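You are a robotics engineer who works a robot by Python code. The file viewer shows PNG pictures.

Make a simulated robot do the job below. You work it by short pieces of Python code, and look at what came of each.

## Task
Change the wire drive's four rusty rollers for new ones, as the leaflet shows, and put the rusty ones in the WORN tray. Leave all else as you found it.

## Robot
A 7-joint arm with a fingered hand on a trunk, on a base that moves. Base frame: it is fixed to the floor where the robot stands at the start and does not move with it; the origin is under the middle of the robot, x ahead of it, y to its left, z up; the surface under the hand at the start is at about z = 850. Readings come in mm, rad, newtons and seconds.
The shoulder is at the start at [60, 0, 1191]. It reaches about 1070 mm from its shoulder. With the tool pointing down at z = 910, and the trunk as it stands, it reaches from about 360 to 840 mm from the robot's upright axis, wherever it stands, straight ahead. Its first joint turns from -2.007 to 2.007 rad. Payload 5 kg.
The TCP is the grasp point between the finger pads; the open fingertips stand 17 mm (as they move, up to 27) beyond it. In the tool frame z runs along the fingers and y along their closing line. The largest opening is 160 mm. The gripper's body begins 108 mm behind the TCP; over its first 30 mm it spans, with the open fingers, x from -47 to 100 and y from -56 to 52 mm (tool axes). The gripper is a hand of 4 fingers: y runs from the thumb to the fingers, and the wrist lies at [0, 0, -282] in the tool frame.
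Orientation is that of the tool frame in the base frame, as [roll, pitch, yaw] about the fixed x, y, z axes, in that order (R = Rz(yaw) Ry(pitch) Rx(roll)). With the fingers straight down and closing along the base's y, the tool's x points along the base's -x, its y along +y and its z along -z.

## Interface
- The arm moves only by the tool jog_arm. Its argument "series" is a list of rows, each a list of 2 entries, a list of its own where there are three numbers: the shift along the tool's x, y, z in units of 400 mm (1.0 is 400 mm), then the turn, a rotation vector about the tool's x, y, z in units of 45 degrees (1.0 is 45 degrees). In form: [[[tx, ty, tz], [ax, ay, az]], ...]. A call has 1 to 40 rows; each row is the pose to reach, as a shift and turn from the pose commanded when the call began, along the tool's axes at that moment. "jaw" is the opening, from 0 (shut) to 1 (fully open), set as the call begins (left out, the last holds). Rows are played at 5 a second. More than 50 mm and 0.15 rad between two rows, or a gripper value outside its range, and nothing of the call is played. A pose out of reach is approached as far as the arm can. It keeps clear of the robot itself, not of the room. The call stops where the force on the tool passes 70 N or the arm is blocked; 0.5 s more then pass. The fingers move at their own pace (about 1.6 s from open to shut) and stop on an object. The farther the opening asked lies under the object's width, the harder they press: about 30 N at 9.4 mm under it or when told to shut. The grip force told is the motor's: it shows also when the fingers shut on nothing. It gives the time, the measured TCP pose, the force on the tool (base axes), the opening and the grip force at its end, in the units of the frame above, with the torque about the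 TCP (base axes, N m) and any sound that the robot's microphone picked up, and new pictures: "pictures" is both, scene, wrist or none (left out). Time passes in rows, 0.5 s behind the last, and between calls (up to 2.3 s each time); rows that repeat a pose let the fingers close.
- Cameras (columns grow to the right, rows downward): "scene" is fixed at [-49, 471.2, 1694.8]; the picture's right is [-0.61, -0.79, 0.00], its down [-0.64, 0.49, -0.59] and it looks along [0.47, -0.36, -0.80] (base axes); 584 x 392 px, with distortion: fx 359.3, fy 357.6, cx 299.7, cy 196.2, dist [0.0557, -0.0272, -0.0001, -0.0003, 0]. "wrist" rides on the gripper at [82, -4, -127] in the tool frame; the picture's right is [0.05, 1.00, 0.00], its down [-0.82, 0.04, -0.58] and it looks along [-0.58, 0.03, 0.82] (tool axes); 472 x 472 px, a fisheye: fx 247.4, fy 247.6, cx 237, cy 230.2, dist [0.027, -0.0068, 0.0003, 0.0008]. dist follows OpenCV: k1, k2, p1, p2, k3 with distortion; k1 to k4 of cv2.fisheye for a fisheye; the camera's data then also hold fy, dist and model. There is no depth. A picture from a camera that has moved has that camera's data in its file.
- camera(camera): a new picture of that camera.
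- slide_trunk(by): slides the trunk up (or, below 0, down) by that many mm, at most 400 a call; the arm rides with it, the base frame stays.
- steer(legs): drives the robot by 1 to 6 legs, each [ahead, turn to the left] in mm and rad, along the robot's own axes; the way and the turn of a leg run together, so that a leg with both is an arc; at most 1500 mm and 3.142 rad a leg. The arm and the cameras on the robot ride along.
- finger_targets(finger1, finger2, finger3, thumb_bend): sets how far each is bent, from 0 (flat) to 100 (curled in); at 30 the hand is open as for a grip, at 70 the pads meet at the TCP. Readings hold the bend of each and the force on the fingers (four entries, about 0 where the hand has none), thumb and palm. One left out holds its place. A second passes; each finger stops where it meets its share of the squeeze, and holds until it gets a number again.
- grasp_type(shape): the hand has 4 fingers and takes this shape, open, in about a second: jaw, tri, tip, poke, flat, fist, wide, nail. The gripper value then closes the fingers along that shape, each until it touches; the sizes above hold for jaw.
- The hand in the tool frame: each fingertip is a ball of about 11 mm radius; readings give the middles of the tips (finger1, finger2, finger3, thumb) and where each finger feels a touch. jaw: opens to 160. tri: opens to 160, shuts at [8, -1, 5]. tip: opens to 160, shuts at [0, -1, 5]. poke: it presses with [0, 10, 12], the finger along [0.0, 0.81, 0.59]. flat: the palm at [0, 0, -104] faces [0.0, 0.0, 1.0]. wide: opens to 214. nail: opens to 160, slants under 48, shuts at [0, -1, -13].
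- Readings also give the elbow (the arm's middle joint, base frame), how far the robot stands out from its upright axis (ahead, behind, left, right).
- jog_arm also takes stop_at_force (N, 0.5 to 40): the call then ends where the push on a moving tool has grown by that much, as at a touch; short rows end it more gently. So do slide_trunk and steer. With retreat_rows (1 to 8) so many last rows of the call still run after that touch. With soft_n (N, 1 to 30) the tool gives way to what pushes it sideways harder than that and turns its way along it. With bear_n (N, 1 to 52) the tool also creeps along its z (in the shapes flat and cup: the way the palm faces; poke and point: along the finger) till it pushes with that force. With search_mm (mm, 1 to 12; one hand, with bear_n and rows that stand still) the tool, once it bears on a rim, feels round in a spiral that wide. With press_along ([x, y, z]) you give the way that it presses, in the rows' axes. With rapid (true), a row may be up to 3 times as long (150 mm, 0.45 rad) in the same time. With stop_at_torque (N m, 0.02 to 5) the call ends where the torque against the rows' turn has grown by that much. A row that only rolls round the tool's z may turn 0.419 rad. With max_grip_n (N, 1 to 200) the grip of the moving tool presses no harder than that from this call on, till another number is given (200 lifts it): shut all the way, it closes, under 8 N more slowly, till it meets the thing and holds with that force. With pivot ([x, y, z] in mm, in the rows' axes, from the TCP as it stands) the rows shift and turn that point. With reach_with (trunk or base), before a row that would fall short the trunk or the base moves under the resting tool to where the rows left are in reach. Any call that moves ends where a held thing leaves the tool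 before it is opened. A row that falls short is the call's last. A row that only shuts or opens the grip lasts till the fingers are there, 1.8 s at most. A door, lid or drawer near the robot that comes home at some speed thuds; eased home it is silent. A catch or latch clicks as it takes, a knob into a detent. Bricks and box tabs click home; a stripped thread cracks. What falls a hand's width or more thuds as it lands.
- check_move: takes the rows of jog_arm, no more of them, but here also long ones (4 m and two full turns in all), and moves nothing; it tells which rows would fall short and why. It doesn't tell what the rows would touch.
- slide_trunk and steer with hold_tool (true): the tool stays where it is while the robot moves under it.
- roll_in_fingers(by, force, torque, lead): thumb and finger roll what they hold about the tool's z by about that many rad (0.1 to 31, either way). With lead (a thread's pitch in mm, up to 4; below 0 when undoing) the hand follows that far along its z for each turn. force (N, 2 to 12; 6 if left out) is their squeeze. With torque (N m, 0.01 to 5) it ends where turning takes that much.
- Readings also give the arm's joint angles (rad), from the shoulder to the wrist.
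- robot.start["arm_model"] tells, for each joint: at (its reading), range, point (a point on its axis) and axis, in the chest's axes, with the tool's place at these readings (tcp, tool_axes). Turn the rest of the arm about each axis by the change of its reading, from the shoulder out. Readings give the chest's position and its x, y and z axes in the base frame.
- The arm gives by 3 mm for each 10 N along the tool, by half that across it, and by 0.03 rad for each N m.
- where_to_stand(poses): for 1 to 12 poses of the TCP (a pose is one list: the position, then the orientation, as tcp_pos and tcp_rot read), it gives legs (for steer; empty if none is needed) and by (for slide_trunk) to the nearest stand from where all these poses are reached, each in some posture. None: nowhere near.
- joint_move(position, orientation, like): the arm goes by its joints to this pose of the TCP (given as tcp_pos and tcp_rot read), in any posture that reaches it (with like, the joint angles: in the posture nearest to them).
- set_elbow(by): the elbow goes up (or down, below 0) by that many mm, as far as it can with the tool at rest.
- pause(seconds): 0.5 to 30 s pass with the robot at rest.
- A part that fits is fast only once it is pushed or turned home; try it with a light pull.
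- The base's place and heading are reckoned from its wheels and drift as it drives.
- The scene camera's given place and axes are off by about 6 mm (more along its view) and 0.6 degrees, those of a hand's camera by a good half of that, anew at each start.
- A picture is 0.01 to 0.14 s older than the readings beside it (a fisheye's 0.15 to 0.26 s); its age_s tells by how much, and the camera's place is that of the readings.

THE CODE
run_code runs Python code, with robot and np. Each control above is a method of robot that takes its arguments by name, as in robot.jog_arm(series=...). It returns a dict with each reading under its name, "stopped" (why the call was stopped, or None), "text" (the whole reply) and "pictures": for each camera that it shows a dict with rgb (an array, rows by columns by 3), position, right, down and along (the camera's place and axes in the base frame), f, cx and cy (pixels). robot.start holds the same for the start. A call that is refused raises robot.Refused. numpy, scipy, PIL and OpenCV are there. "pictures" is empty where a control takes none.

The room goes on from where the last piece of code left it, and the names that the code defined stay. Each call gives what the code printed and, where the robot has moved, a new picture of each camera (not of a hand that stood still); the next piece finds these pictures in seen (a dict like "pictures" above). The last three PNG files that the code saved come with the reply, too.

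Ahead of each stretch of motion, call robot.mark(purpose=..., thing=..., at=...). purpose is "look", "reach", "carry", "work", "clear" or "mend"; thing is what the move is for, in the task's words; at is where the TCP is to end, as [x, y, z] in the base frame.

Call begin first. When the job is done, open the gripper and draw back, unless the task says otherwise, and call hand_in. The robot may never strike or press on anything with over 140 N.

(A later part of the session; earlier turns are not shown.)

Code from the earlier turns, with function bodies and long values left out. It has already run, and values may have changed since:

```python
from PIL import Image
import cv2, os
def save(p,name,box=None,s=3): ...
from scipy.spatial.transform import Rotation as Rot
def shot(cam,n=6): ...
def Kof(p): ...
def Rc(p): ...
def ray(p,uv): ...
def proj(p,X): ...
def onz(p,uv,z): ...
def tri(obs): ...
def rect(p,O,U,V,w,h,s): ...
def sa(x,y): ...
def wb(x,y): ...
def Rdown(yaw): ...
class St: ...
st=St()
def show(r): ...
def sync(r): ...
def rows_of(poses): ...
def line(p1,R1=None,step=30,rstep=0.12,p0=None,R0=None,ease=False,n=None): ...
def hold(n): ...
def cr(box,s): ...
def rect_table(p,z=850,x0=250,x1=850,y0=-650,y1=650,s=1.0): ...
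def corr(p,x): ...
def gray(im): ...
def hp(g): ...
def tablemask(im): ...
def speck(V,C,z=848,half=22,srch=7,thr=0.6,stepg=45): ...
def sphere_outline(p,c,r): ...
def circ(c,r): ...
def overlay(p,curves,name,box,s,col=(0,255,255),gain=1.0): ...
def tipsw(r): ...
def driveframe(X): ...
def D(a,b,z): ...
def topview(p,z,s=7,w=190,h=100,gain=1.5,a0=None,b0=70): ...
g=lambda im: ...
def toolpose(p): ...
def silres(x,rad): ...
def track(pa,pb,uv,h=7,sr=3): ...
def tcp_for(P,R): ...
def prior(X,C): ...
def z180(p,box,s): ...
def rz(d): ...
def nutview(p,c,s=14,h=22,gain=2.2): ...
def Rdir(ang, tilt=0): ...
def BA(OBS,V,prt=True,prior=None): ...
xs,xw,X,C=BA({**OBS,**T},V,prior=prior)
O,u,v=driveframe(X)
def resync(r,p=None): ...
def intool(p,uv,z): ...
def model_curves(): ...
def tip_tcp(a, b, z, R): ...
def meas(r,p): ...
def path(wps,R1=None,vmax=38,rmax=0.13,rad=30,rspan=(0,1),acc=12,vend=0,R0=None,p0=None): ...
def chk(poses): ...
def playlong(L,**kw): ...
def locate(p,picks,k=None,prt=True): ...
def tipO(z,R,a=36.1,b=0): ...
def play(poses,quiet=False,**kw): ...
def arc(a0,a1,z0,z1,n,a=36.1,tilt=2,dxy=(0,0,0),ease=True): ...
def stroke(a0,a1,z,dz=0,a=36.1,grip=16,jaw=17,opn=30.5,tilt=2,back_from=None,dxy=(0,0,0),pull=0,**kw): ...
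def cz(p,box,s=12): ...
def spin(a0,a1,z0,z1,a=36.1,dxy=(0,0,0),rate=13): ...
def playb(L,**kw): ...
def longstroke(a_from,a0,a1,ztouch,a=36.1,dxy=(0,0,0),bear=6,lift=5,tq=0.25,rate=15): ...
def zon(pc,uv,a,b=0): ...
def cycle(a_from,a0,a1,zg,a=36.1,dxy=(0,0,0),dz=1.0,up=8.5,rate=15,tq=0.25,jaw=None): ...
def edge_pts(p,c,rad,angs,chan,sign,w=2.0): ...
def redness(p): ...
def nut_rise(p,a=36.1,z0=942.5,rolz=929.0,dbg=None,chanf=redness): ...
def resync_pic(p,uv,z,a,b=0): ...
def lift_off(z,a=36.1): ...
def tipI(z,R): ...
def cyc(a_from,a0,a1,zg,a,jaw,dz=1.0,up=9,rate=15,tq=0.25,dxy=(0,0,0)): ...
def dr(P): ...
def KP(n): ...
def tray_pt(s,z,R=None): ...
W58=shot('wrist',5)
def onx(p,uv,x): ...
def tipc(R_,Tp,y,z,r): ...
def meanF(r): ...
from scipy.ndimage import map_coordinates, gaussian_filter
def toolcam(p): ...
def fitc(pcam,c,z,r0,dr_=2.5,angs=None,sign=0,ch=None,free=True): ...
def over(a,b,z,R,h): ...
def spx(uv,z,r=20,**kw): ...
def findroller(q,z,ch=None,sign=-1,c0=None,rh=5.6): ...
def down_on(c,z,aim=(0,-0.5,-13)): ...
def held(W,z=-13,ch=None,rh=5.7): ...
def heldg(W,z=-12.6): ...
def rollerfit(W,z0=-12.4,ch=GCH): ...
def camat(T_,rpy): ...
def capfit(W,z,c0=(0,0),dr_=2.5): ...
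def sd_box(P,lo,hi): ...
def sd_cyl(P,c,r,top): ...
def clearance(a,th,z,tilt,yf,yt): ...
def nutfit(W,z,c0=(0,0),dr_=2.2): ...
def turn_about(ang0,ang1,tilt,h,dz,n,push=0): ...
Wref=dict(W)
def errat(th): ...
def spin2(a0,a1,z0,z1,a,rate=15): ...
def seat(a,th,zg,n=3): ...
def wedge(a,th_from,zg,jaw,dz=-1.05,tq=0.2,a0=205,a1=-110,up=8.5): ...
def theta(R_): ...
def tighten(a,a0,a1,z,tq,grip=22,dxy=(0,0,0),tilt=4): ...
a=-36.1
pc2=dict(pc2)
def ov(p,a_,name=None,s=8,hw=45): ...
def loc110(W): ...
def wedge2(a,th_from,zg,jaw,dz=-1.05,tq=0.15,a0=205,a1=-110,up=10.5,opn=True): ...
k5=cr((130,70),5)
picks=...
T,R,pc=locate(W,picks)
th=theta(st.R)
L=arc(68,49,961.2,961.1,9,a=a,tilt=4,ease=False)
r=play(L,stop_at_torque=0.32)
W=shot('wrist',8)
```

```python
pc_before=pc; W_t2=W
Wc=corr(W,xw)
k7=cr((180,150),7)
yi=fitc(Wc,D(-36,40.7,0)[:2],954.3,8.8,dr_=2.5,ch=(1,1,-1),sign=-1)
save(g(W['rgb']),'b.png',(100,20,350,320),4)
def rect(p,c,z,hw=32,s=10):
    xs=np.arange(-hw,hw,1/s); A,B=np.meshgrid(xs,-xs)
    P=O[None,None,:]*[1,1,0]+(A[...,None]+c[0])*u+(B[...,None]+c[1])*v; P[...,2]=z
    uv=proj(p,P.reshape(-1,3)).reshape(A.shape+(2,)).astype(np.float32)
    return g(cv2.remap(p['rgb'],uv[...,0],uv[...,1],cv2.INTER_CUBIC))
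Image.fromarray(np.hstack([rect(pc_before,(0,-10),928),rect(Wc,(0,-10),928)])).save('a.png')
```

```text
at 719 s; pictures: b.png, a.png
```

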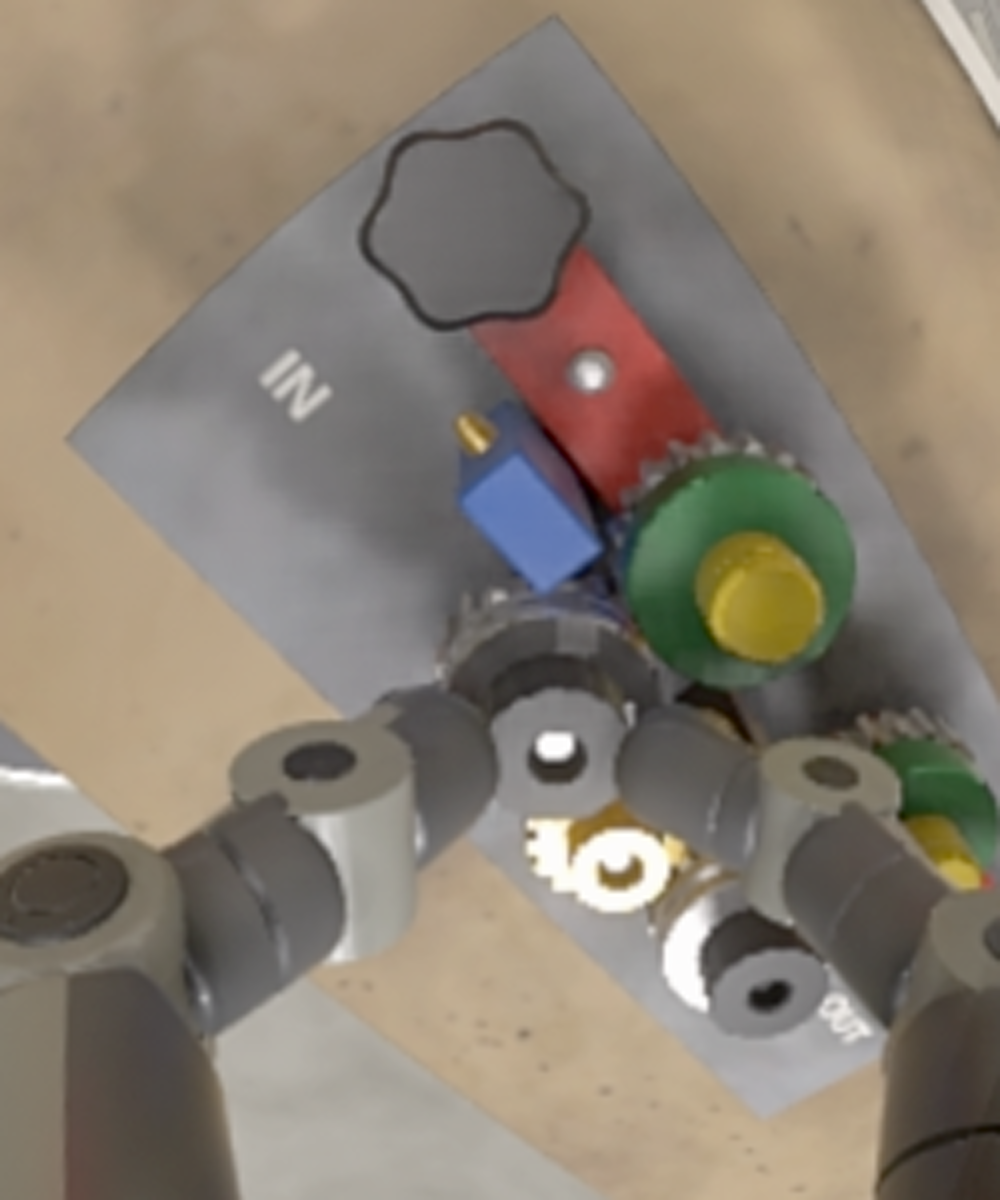

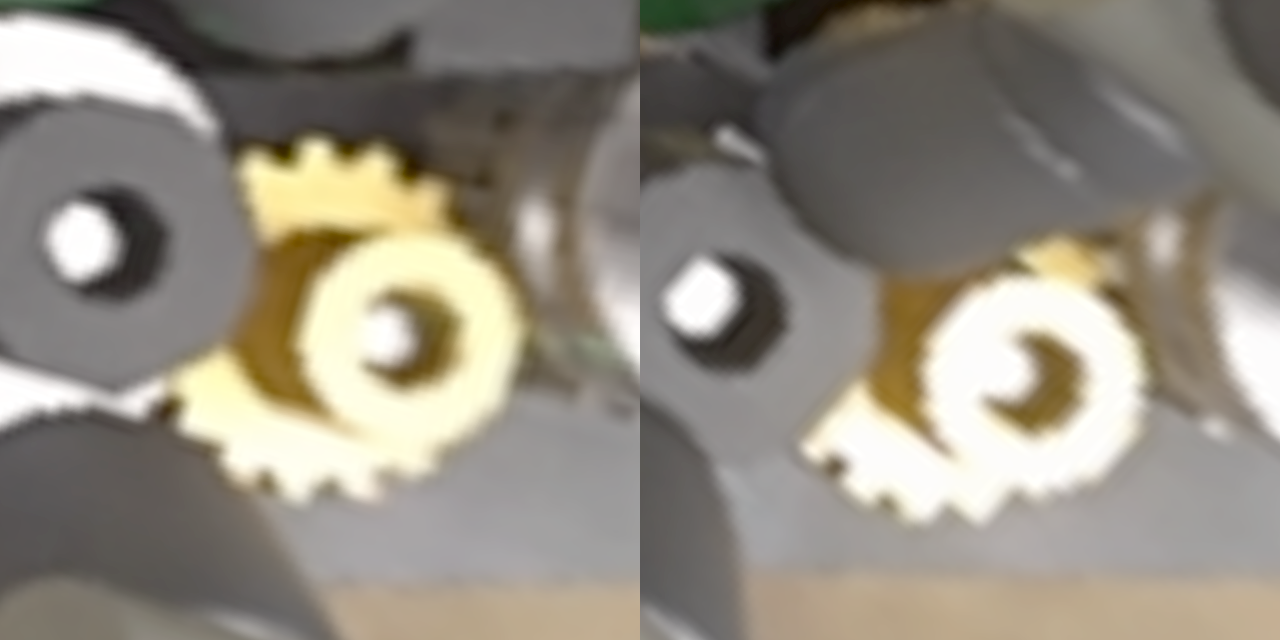

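```python
k4=cr((100,20),4)
picks={'pIN':k4(66,438),'IN':k4(295,386),'yelI':k4(767,612),'nutO':k4(768,992),'pON':k4(765,1116),'nutI':k4(557,757)}
T,R,pc_now=locate(W,picks)
def polar(p,c,z,r0=12,r1=26,a0=0,a1=360,s=4):
    A,Rr=np.meshgrid(np.radians(np.arange(a0,a1,1/s)),np.arange(r1,r0,-0.1))
    P=D(c[0],c[1],z)[None,None,:]+(Rr*np.cos(A))[...,None]*u+(Rr*np.sin(A))[...,None]*v
    uv=proj(p,P.reshape(-1,3)).reshape(A.shape+(2,)).astype(np.float32)
    im=g(cv2.remap(p['rgb'],uv[...,0],uv[...,1],cv2.INTER_CUBIC)).copy()
    for x in range(0,im.shape[1],s*30): im[:12,x]=(0,255,255)
    return im
ps=[corr(W58,xw),corr(Wref,xw),pc2,pc_before,pc_now]
Image.fromarray(np.vstack([polar(p,(0,-10),928,10,24) for p in ps])).save('a.png')
Image.fromarray(np.vstack([polar(p,(-36,40.7),928,16,28) for p in ps])).save('b.png')
```

```text
res [[0.0, 1.2], [-0.2, -0.3], [0.0, -0.1], [0.6, -0.2], [-0.0, 0.3], [-0.2, -0.7]] 
tool [453.58 -39.37 961.69] drive uv [-36.15  -1.19] pic [452.5  -37.63 962.95] true-cmd [-1.11 -0.29  0.59] rpy [   4.11   -0.1  -114.51]
at 719 s; pictures: a.png, b.png
```

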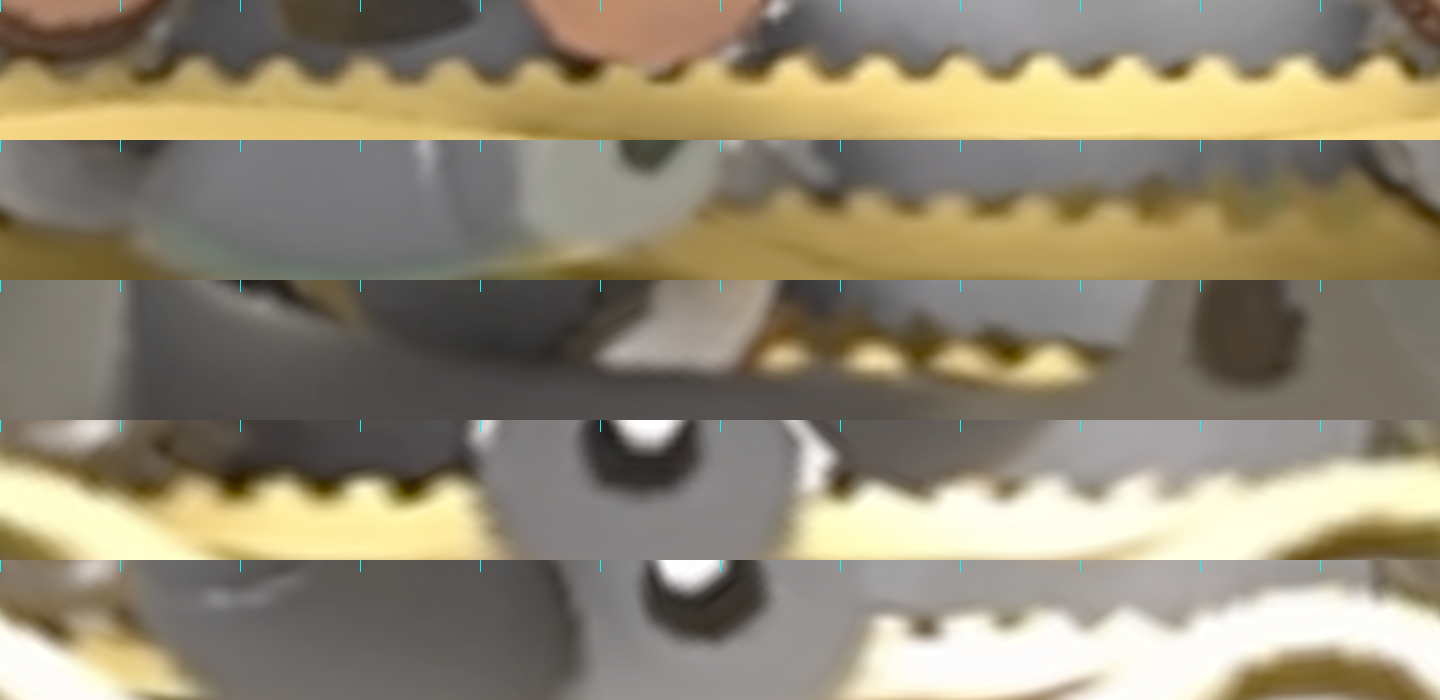

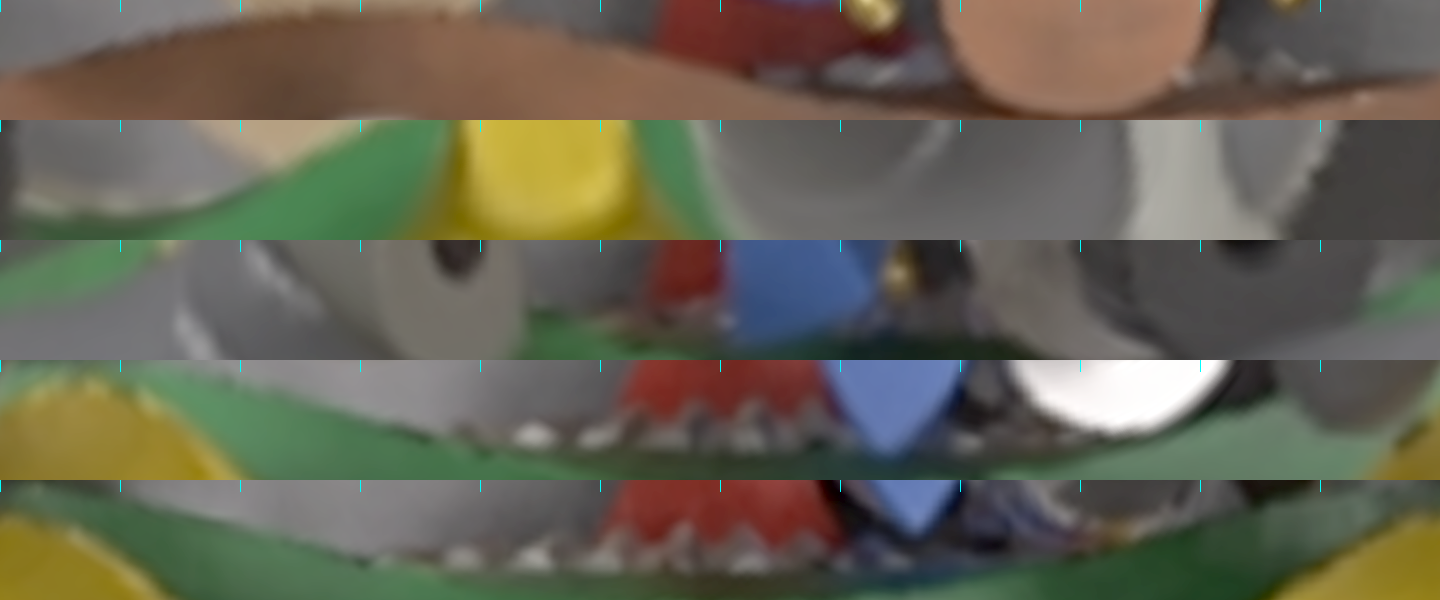

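```python
W=shot('wrist',20); pc_now=dict(pc_now); pc_now['rgb']=W['rgb']
def rim(p,c,z,r0=12.6,dr_=1.6):
    im=p['rgb'].astype(float).mean(2); out=[]
    for A in np.radians(np.arange(0,360,2)):
        rr=np.arange(r0-dr_,r0+dr_,.05); P=D(c[0],c[1],z)[None]+(rr*np.cos(A))[:,None]*u+(rr*np.sin(A))[:,None]*v
        uv=proj(p,P); pr=map_coordinates(im,[uv[:,1],uv[:,0]],order=3); gq=np.abs(np.gradient(gaussian_filter(pr,2)))
        out.append((np.degrees(A),rr[np.argmax(gq[2:-2])+2],gq.max()))
    return np.array(out)
def pol2(p,c,z):
    im=polar(p,c,z,8,18); return cv2.resize(im,None,fx=1,fy=2.5,interpolation=cv2.INTER_CUBIC)
Image.fromarray(np.vstack([pol2(pc_before,(a,0),954.2),pol2(pc_now,(a,0),954.2),pol2(pc_before,(36.1,0),954.2),pol2(pc_now,(36.1,0),954.2)])).save('a.png')
Image.fromarray(np.hstack([rect(pc_before,(a,0),954.2,24,14),rect(pc_now,(a,0),954.2,24,14)])).save('b.png')
```

```text
at 719 s; pictures: a.png, b.png
```

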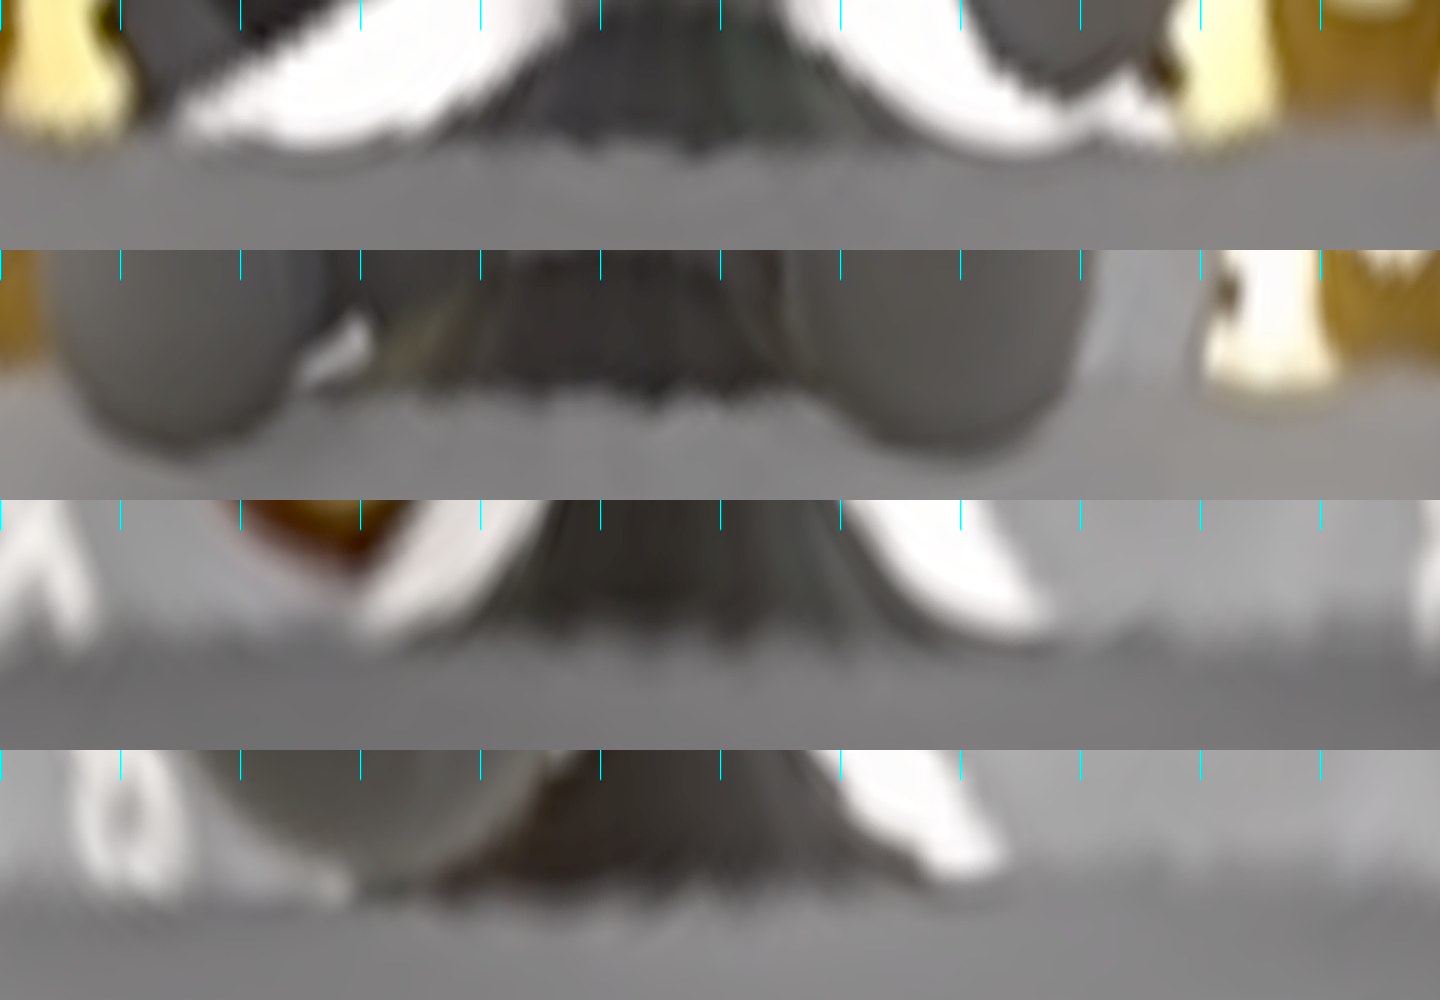

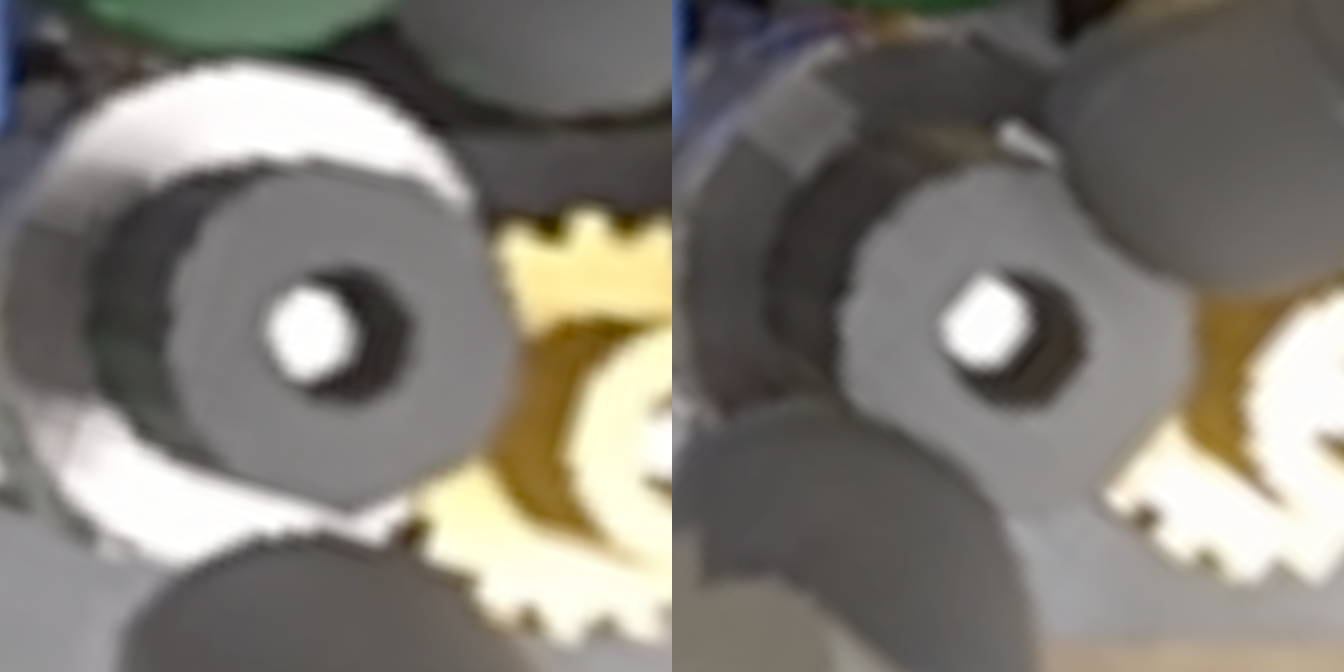

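```python
L=arc(49,45,961.1,961.0,4,a=a,tilt=4,ease=False)
r=play(L+[L[-1]]*2,stop_at_torque=0.13); print('theta',theta(Rot.from_euler('xyz',r['tcp_rot'])), r['fingertips'])
print(r['text'])
W=shot('wrist',20); save(g(W['rgb']),'b.png',(100,20,350,320),4)
save(g(W['rgb']),'a.png',(180,150,330,270),7)
```

```text
t 720.6 pos [454.2 -38.2 963.1] rpy [   4.62    0.34 -119.09] F [-0.1  0.9  5.5] T [-0.03 -0.06  0.33] w 22.6 gf 25.9 ff [0.1, 23.0, 0.0, 0.1, 23.1, 0.1] stop None
   | mean force: [-1.07, 0.0, 5.75]
   | touch: [-, [-0.9, 12.7, 8.3], -, [0.5, -12.0, 6.2]]
   | joints allow a turn about the tool's z of: [4.538, -4.014]
theta 45.40626196145496 [[29.6, 96.0, 4.3], [0.9, 19.6, 4.6], [-29.5, 95.7, 3.9], [-0.2, -20.5, 3.2]]
time_s: 720.6
tcp_pos: [454.2, -38.2, 963.1]
tcp_rot: [3.061, -0.006, 1.063]
contact_force: [-0.1, 0.9, 5.5]
mean force: [-1.07, 0.0, 5.75]
ft_torque: [-0.03, -0.06, 0.33]
width: 22.6
gripper_force: 25.9
shape: tip
bend: [26.0, 66.0, 26.0, 65.0]
finger forces: [0.1, 23.0, 0.0, 0.1, 23.1, 0.1]
fingertips: [[29.6, 96.0, 4.3], [0.9, 19.6, 4.6], [-29.5, 95.7, 3.9], [-0.2, -20.5, 3.2]]
touch: [-, [-0.9, 12.7, 8.3], -, [0.5, -12.0, 6.2]]
joint angles: [-0.578, 0.319, -0.707, 2.335, 0.216, 0.595, -0.058]
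elbow: [199.7, 59.8, 1550.0]
joints allow a turn about the tool's z of: [4.538, -4.014]
trunk travel left (down, up): [-801.0, 189.0]
robot x, y, heading: [-0.8, -3.0, 0.0]
stands out: [569.0, 302.0, 345.0, 345.0]
chest position: [0.0, 0.3, 1192.5]
chest axes: [[1.0, 0.0, 0.0003], [0.0, 1.0, -0.0001], [-0.0003, 0.0001, 1.0]]
at 721 s; pictures: scene, wrist, b.png, a.png
```

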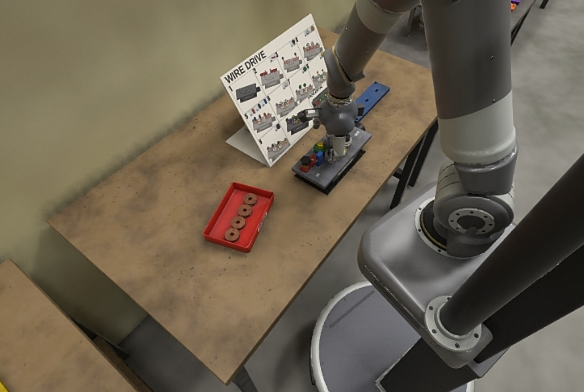

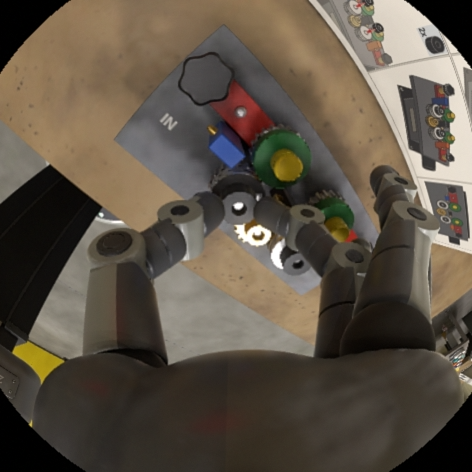

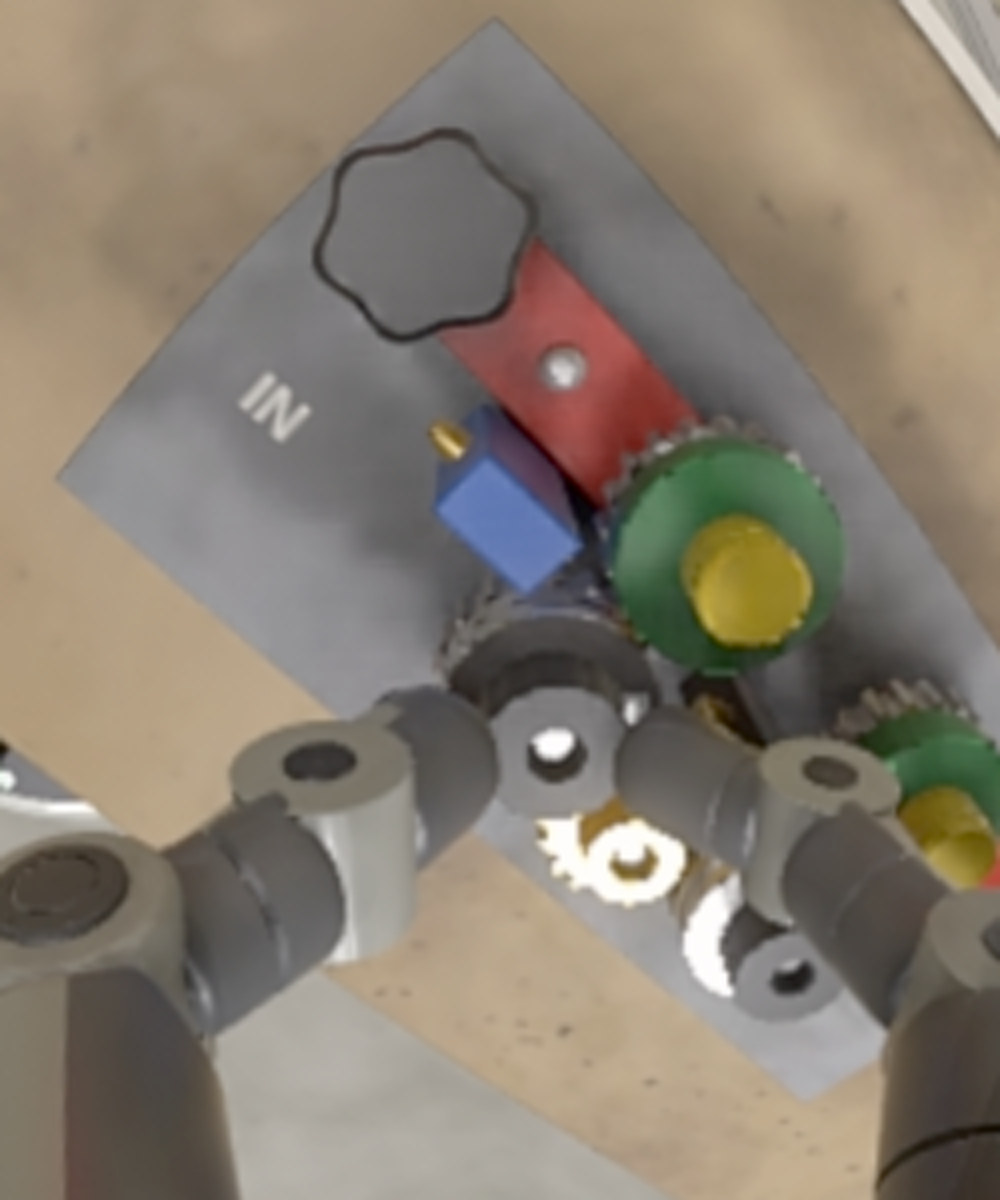

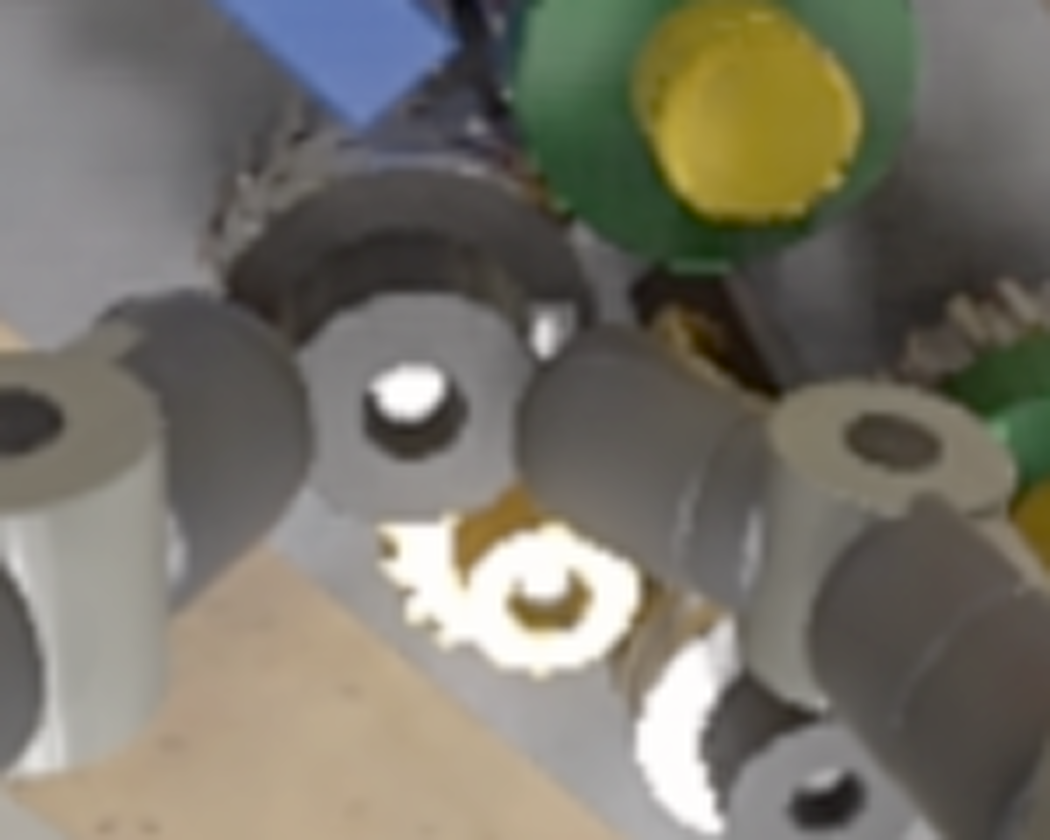

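```python
k4=cr((100,20),4)
picks={'pIN':k4(55,477),'IN':k4(274,408),'yelI':k4(755,597),'nutO':k4(792,977),'pON':k4(806,1100),'nutI':k4(557,755)}
T,R,pc3=locate(W,picks)
def phase(p,c,z,rng):
    q=rim(p,c,z); m=np.zeros(len(q),bool)
    for lo,hi in rng: m|=(q[:,0]>=lo)&(q[:,0]<=hi)
    q=q[m]; A=np.radians(q[:,0]); out=[]
    for N in(10,12,14,16,18):
        M=np.c_[np.ones(len(A)),np.cos(A),np.sin(A),np.cos(N*A),np.sin(N*A)]; x=np.linalg.lstsq(M,q[:,1],rcond=None)[0]
        out.append((N,round(float(np.hypot(x[3],x[4])),2),round(float(np.degrees(np.arctan2(x[4],x[3]))/N),1)))
    return out
print(phase(pc_before,(a,0),954.2,[(105,225),(280,359),(0,30)]))
print(phase(pc_now,(a,0),954.2,[(85,200),(275,359)]))
print(phase(pc3,(a,0),954.2,[(82,197),(272,359)]))
Image.fromarray(np.vstack([pol2(p,(a,0),954.2) for p in(pc_before,pc_now,pc3)])).save('a.png')
```

```text
res [[0.2, 1.0], [-0.1, -0.4], [0.2, -0.2], [0.2, -0.2], [-0.5, 0.4], [-0.1, -0.3]] 
tool [453.49 -39.2  961.96] drive uv [-36.34  -1.23] pic [452.53 -37.06 962.98] true-cmd [-1.2  -0.12  0.96] rpy [   4.34    0.02 -118.92]
[(10, 0.28, 6.3), (12, 0.06, 13.8), (14, 0.19, 10.9), (16, 0.16, 0.4), (18, 0.09, 1.1)]
[(10, 0.15, 13.6), (12, 0.13, 0.8), (14, 0.09, -9.1), (16, 0.06, -3.9), (18, 0.09, -7.8)]
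[(10, 0.16, 9.1), (12, 0.08, -3.9), (14, 0.09, 4.4), (16, 0.14, -4.9), (18, 0.06, 4.3)]
at 721 s; pictures: a.png
```

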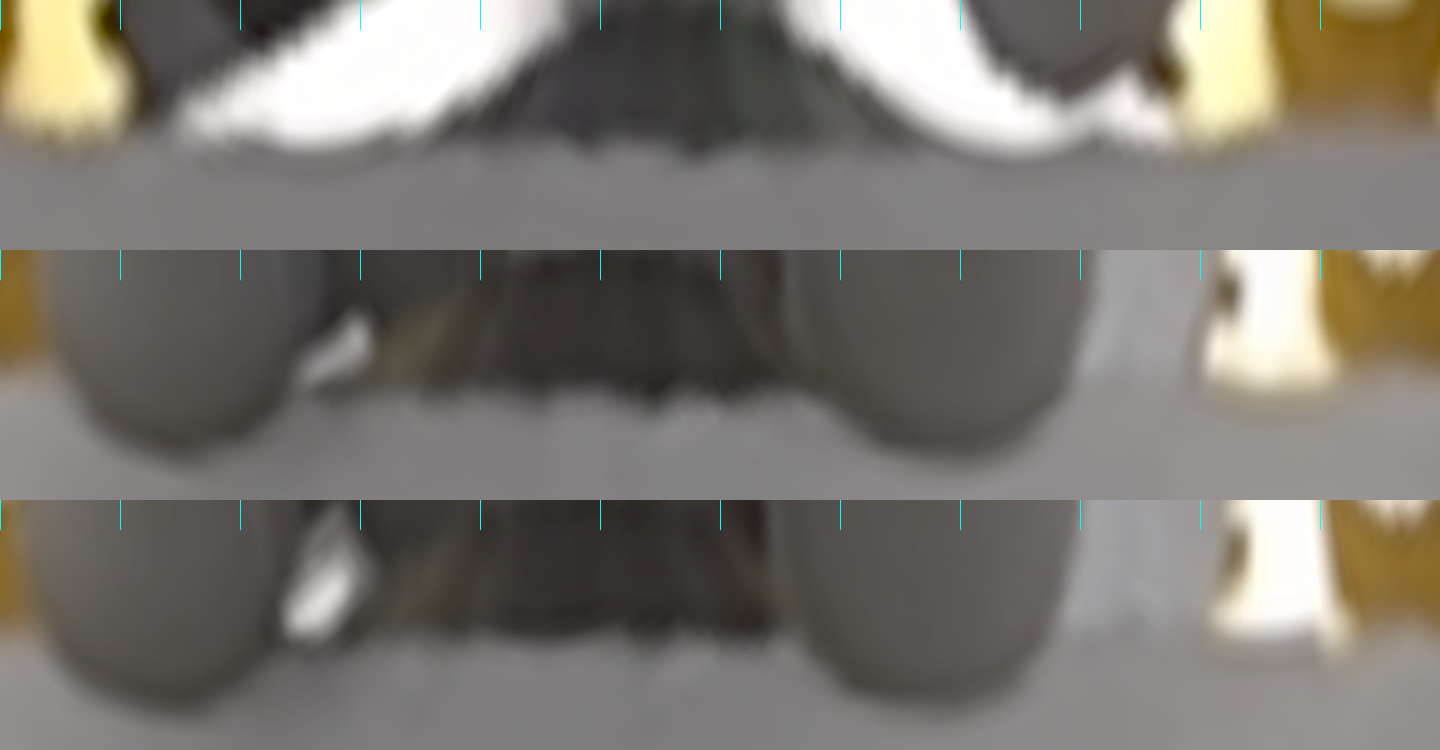

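```python
r2=robot.pause(seconds=0.5); print(r2['ft_torque'],r2['contact_force'],r2.get('mean force'),r2['touch'],r2['finger forces'],r2['tcp_pos'])
```

```text
[-0.02, -0.04, 0.35] [-0.4, -0.2, 5.9] [-0.79, 0.18, 5.82] [None, [-1.4, 13.2, 8.5], None, [1.2, -12.1, 5.9]] [0.0, 22.9, 0.1, 0.0, 23.0, 0.0] [454.2, -38.2, 963.1]
at 721 s; pictures: scene, wrist
```

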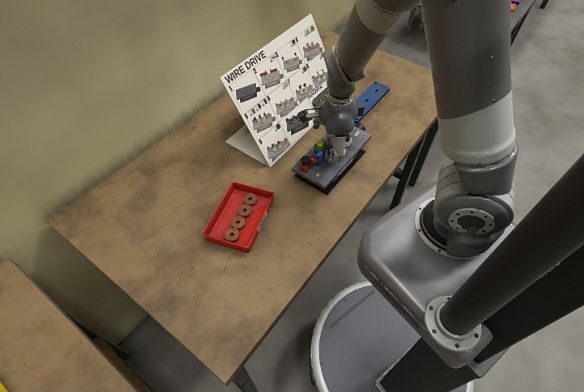

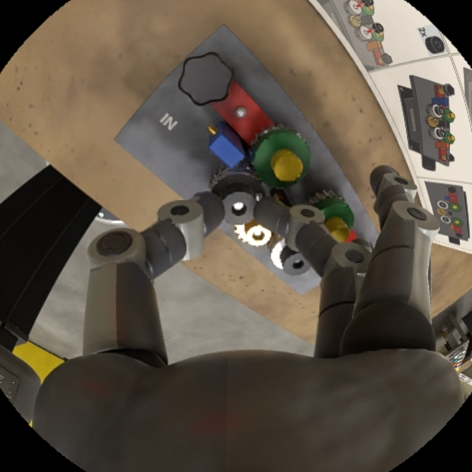

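```python
L=arc(45,50,961.0,962.2,2,a=a,tilt=4)+arc(50,50,962.2,964.8,2,a=a,tilt=4)
r=play(L+[L[-1]]*2,quiet=True); print(r.get('mean force'),r['ft_torque'])
W=shot('wrist',8); save(g(W['rgb']),'a.png',(180,150,330,270),7)
```

```text
t 722.8 pos [454.3 -38.5 968. ] F [ 1.7 -0.6  8.3] Tz 0.08 w 17.5 ff [0.1, 9.7, 0.0, 0.0, 24.1, 0.0] [None, [-1.3, 13.0, 15.1], None, [2.4, -13.7, 13.5]] None []
[1.36, -0.84, 7.07] [0.05, 0.11, 0.08]
at 723 s; pictures: scene, wrist, a.png
```

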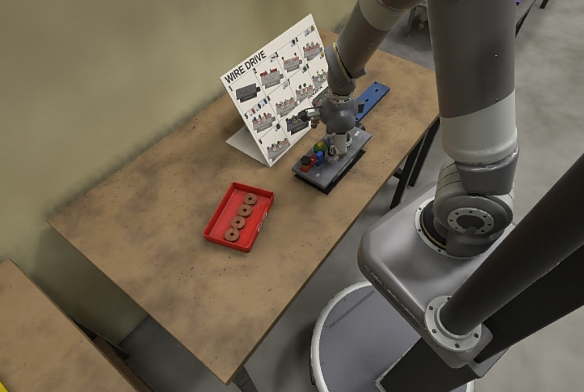

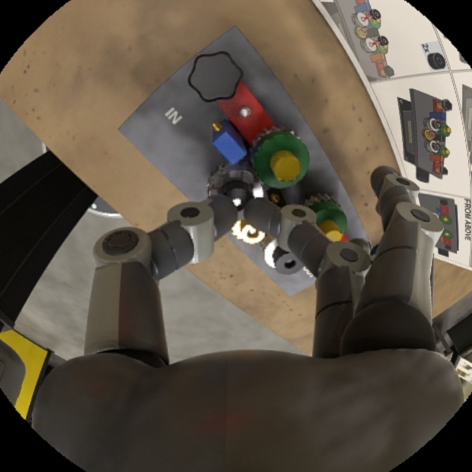

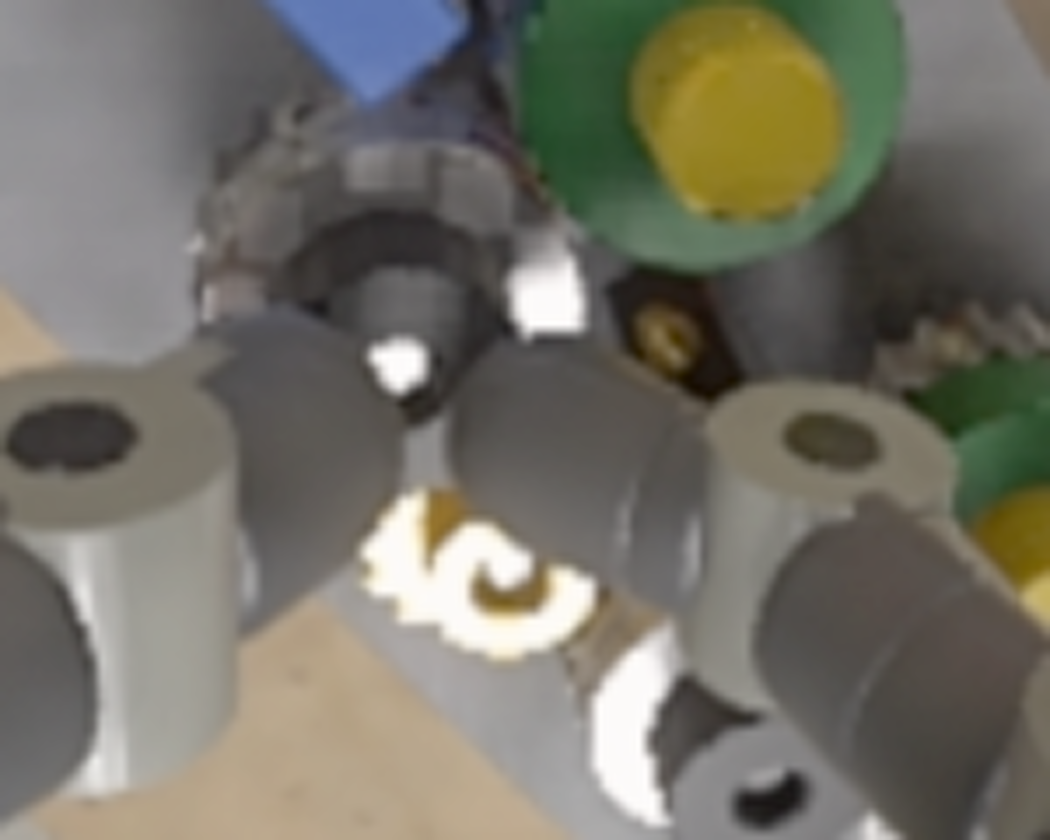

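```python
Pend=D(-60,-70,1090)
robot.mark(purpose='clear',thing='the wire drive, job finished',at=[float(x) for x in Pend])
L=line(D(a,-4,1010),Rdir(50,2),n=4,ease=True)
r=play(L+[L[-1]],jaw=30/160,max_grip_n=200,quiet=True)
W=shot('wrist',12); W_fin1=W; save(g(W['rgb']),'a.png',(110,30,370,310),4)
```

```text
t 724.1 pos [ 449.3  -39.5 1010.9] F [-0.4  0.1  0.1] Tz 0.0 w 29.0 ff [0.1, 0.1, 0.0, 0.0, 0.1, 0.0] None None []
at 724 s; pictures: scene, wrist, a.png
```

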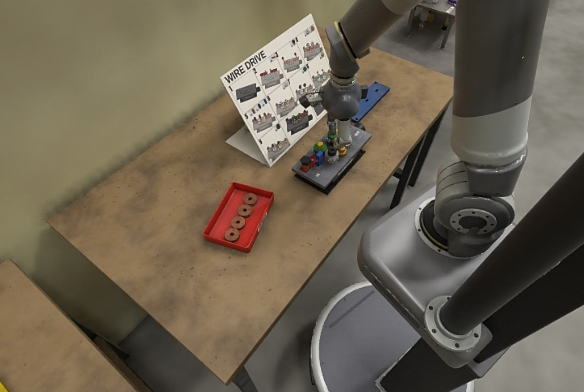

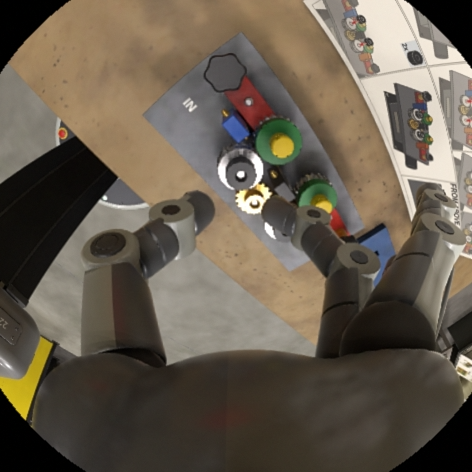

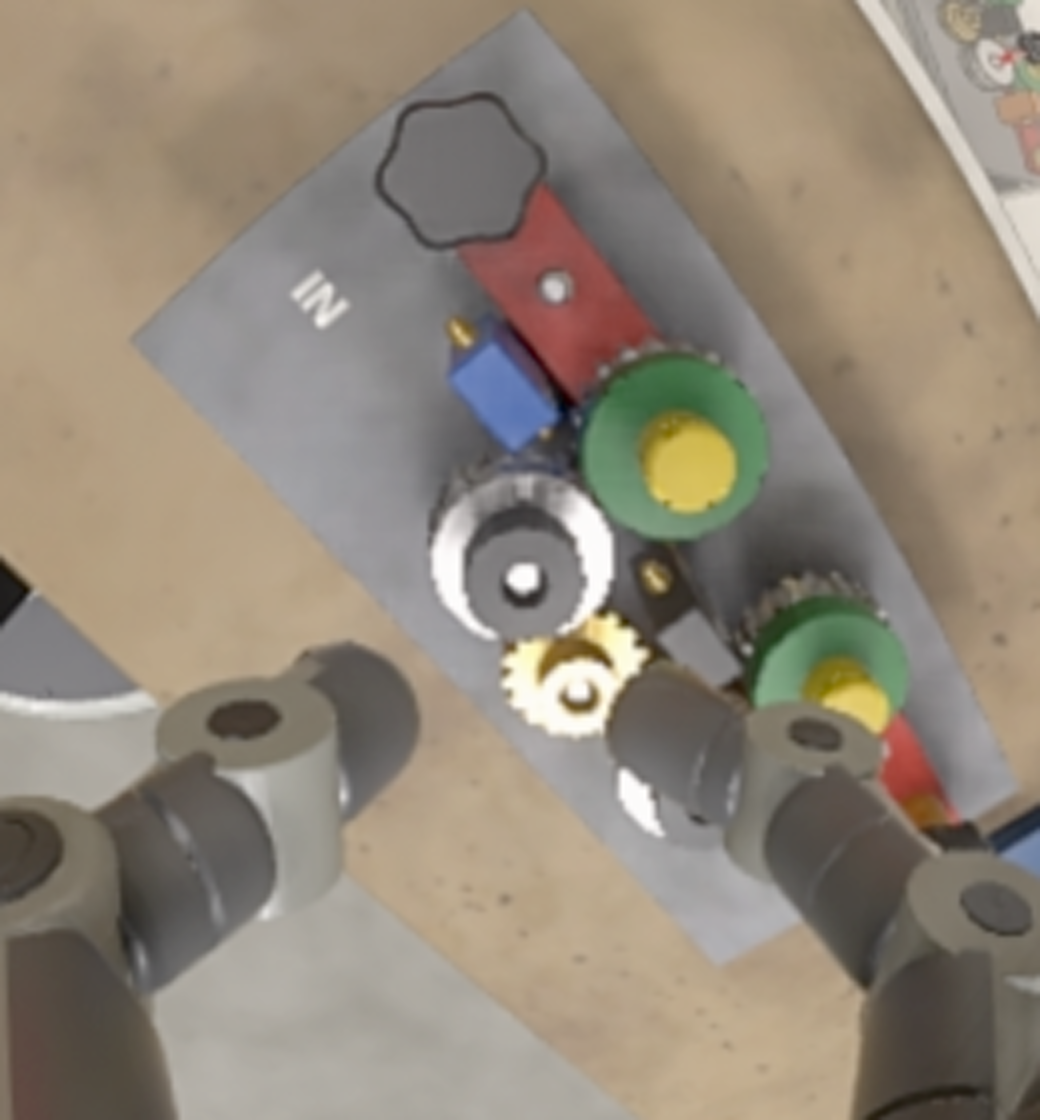

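```python
L=path([Pend],Rdir(50,0),vmax=30,acc=8)
chk(L)
r=play(L+[L[-1]]*2,jaw=1.0,quiet=True)
W=shot('wrist',16); W_fin2=W; S=shot('scene',16)
save(g(W['rgb']),'a.png',(130,0,472,300),4)
save(S,'b.png',(180,0,420,270),5)
```

```text
check: every row is in reach
fingertips at the last pose, as now bent (base frame): [[505.0, -58.0, 1106.0], [402.0, -44.0, 1084.0], [480.0, -113.0, 1106.0], [354.0, -21.0, 1086.0]]
t 726.0 pos [ 381.5  -33.5 1091.8] F [0.6 0.7 0.1] Tz 0.0 w 160.0 ff [0.0, 0.1, 0.0, 0.0, 0.0, 0.1] None None []
at 726 s; pictures: scene, wrist, a.png, b.png
```

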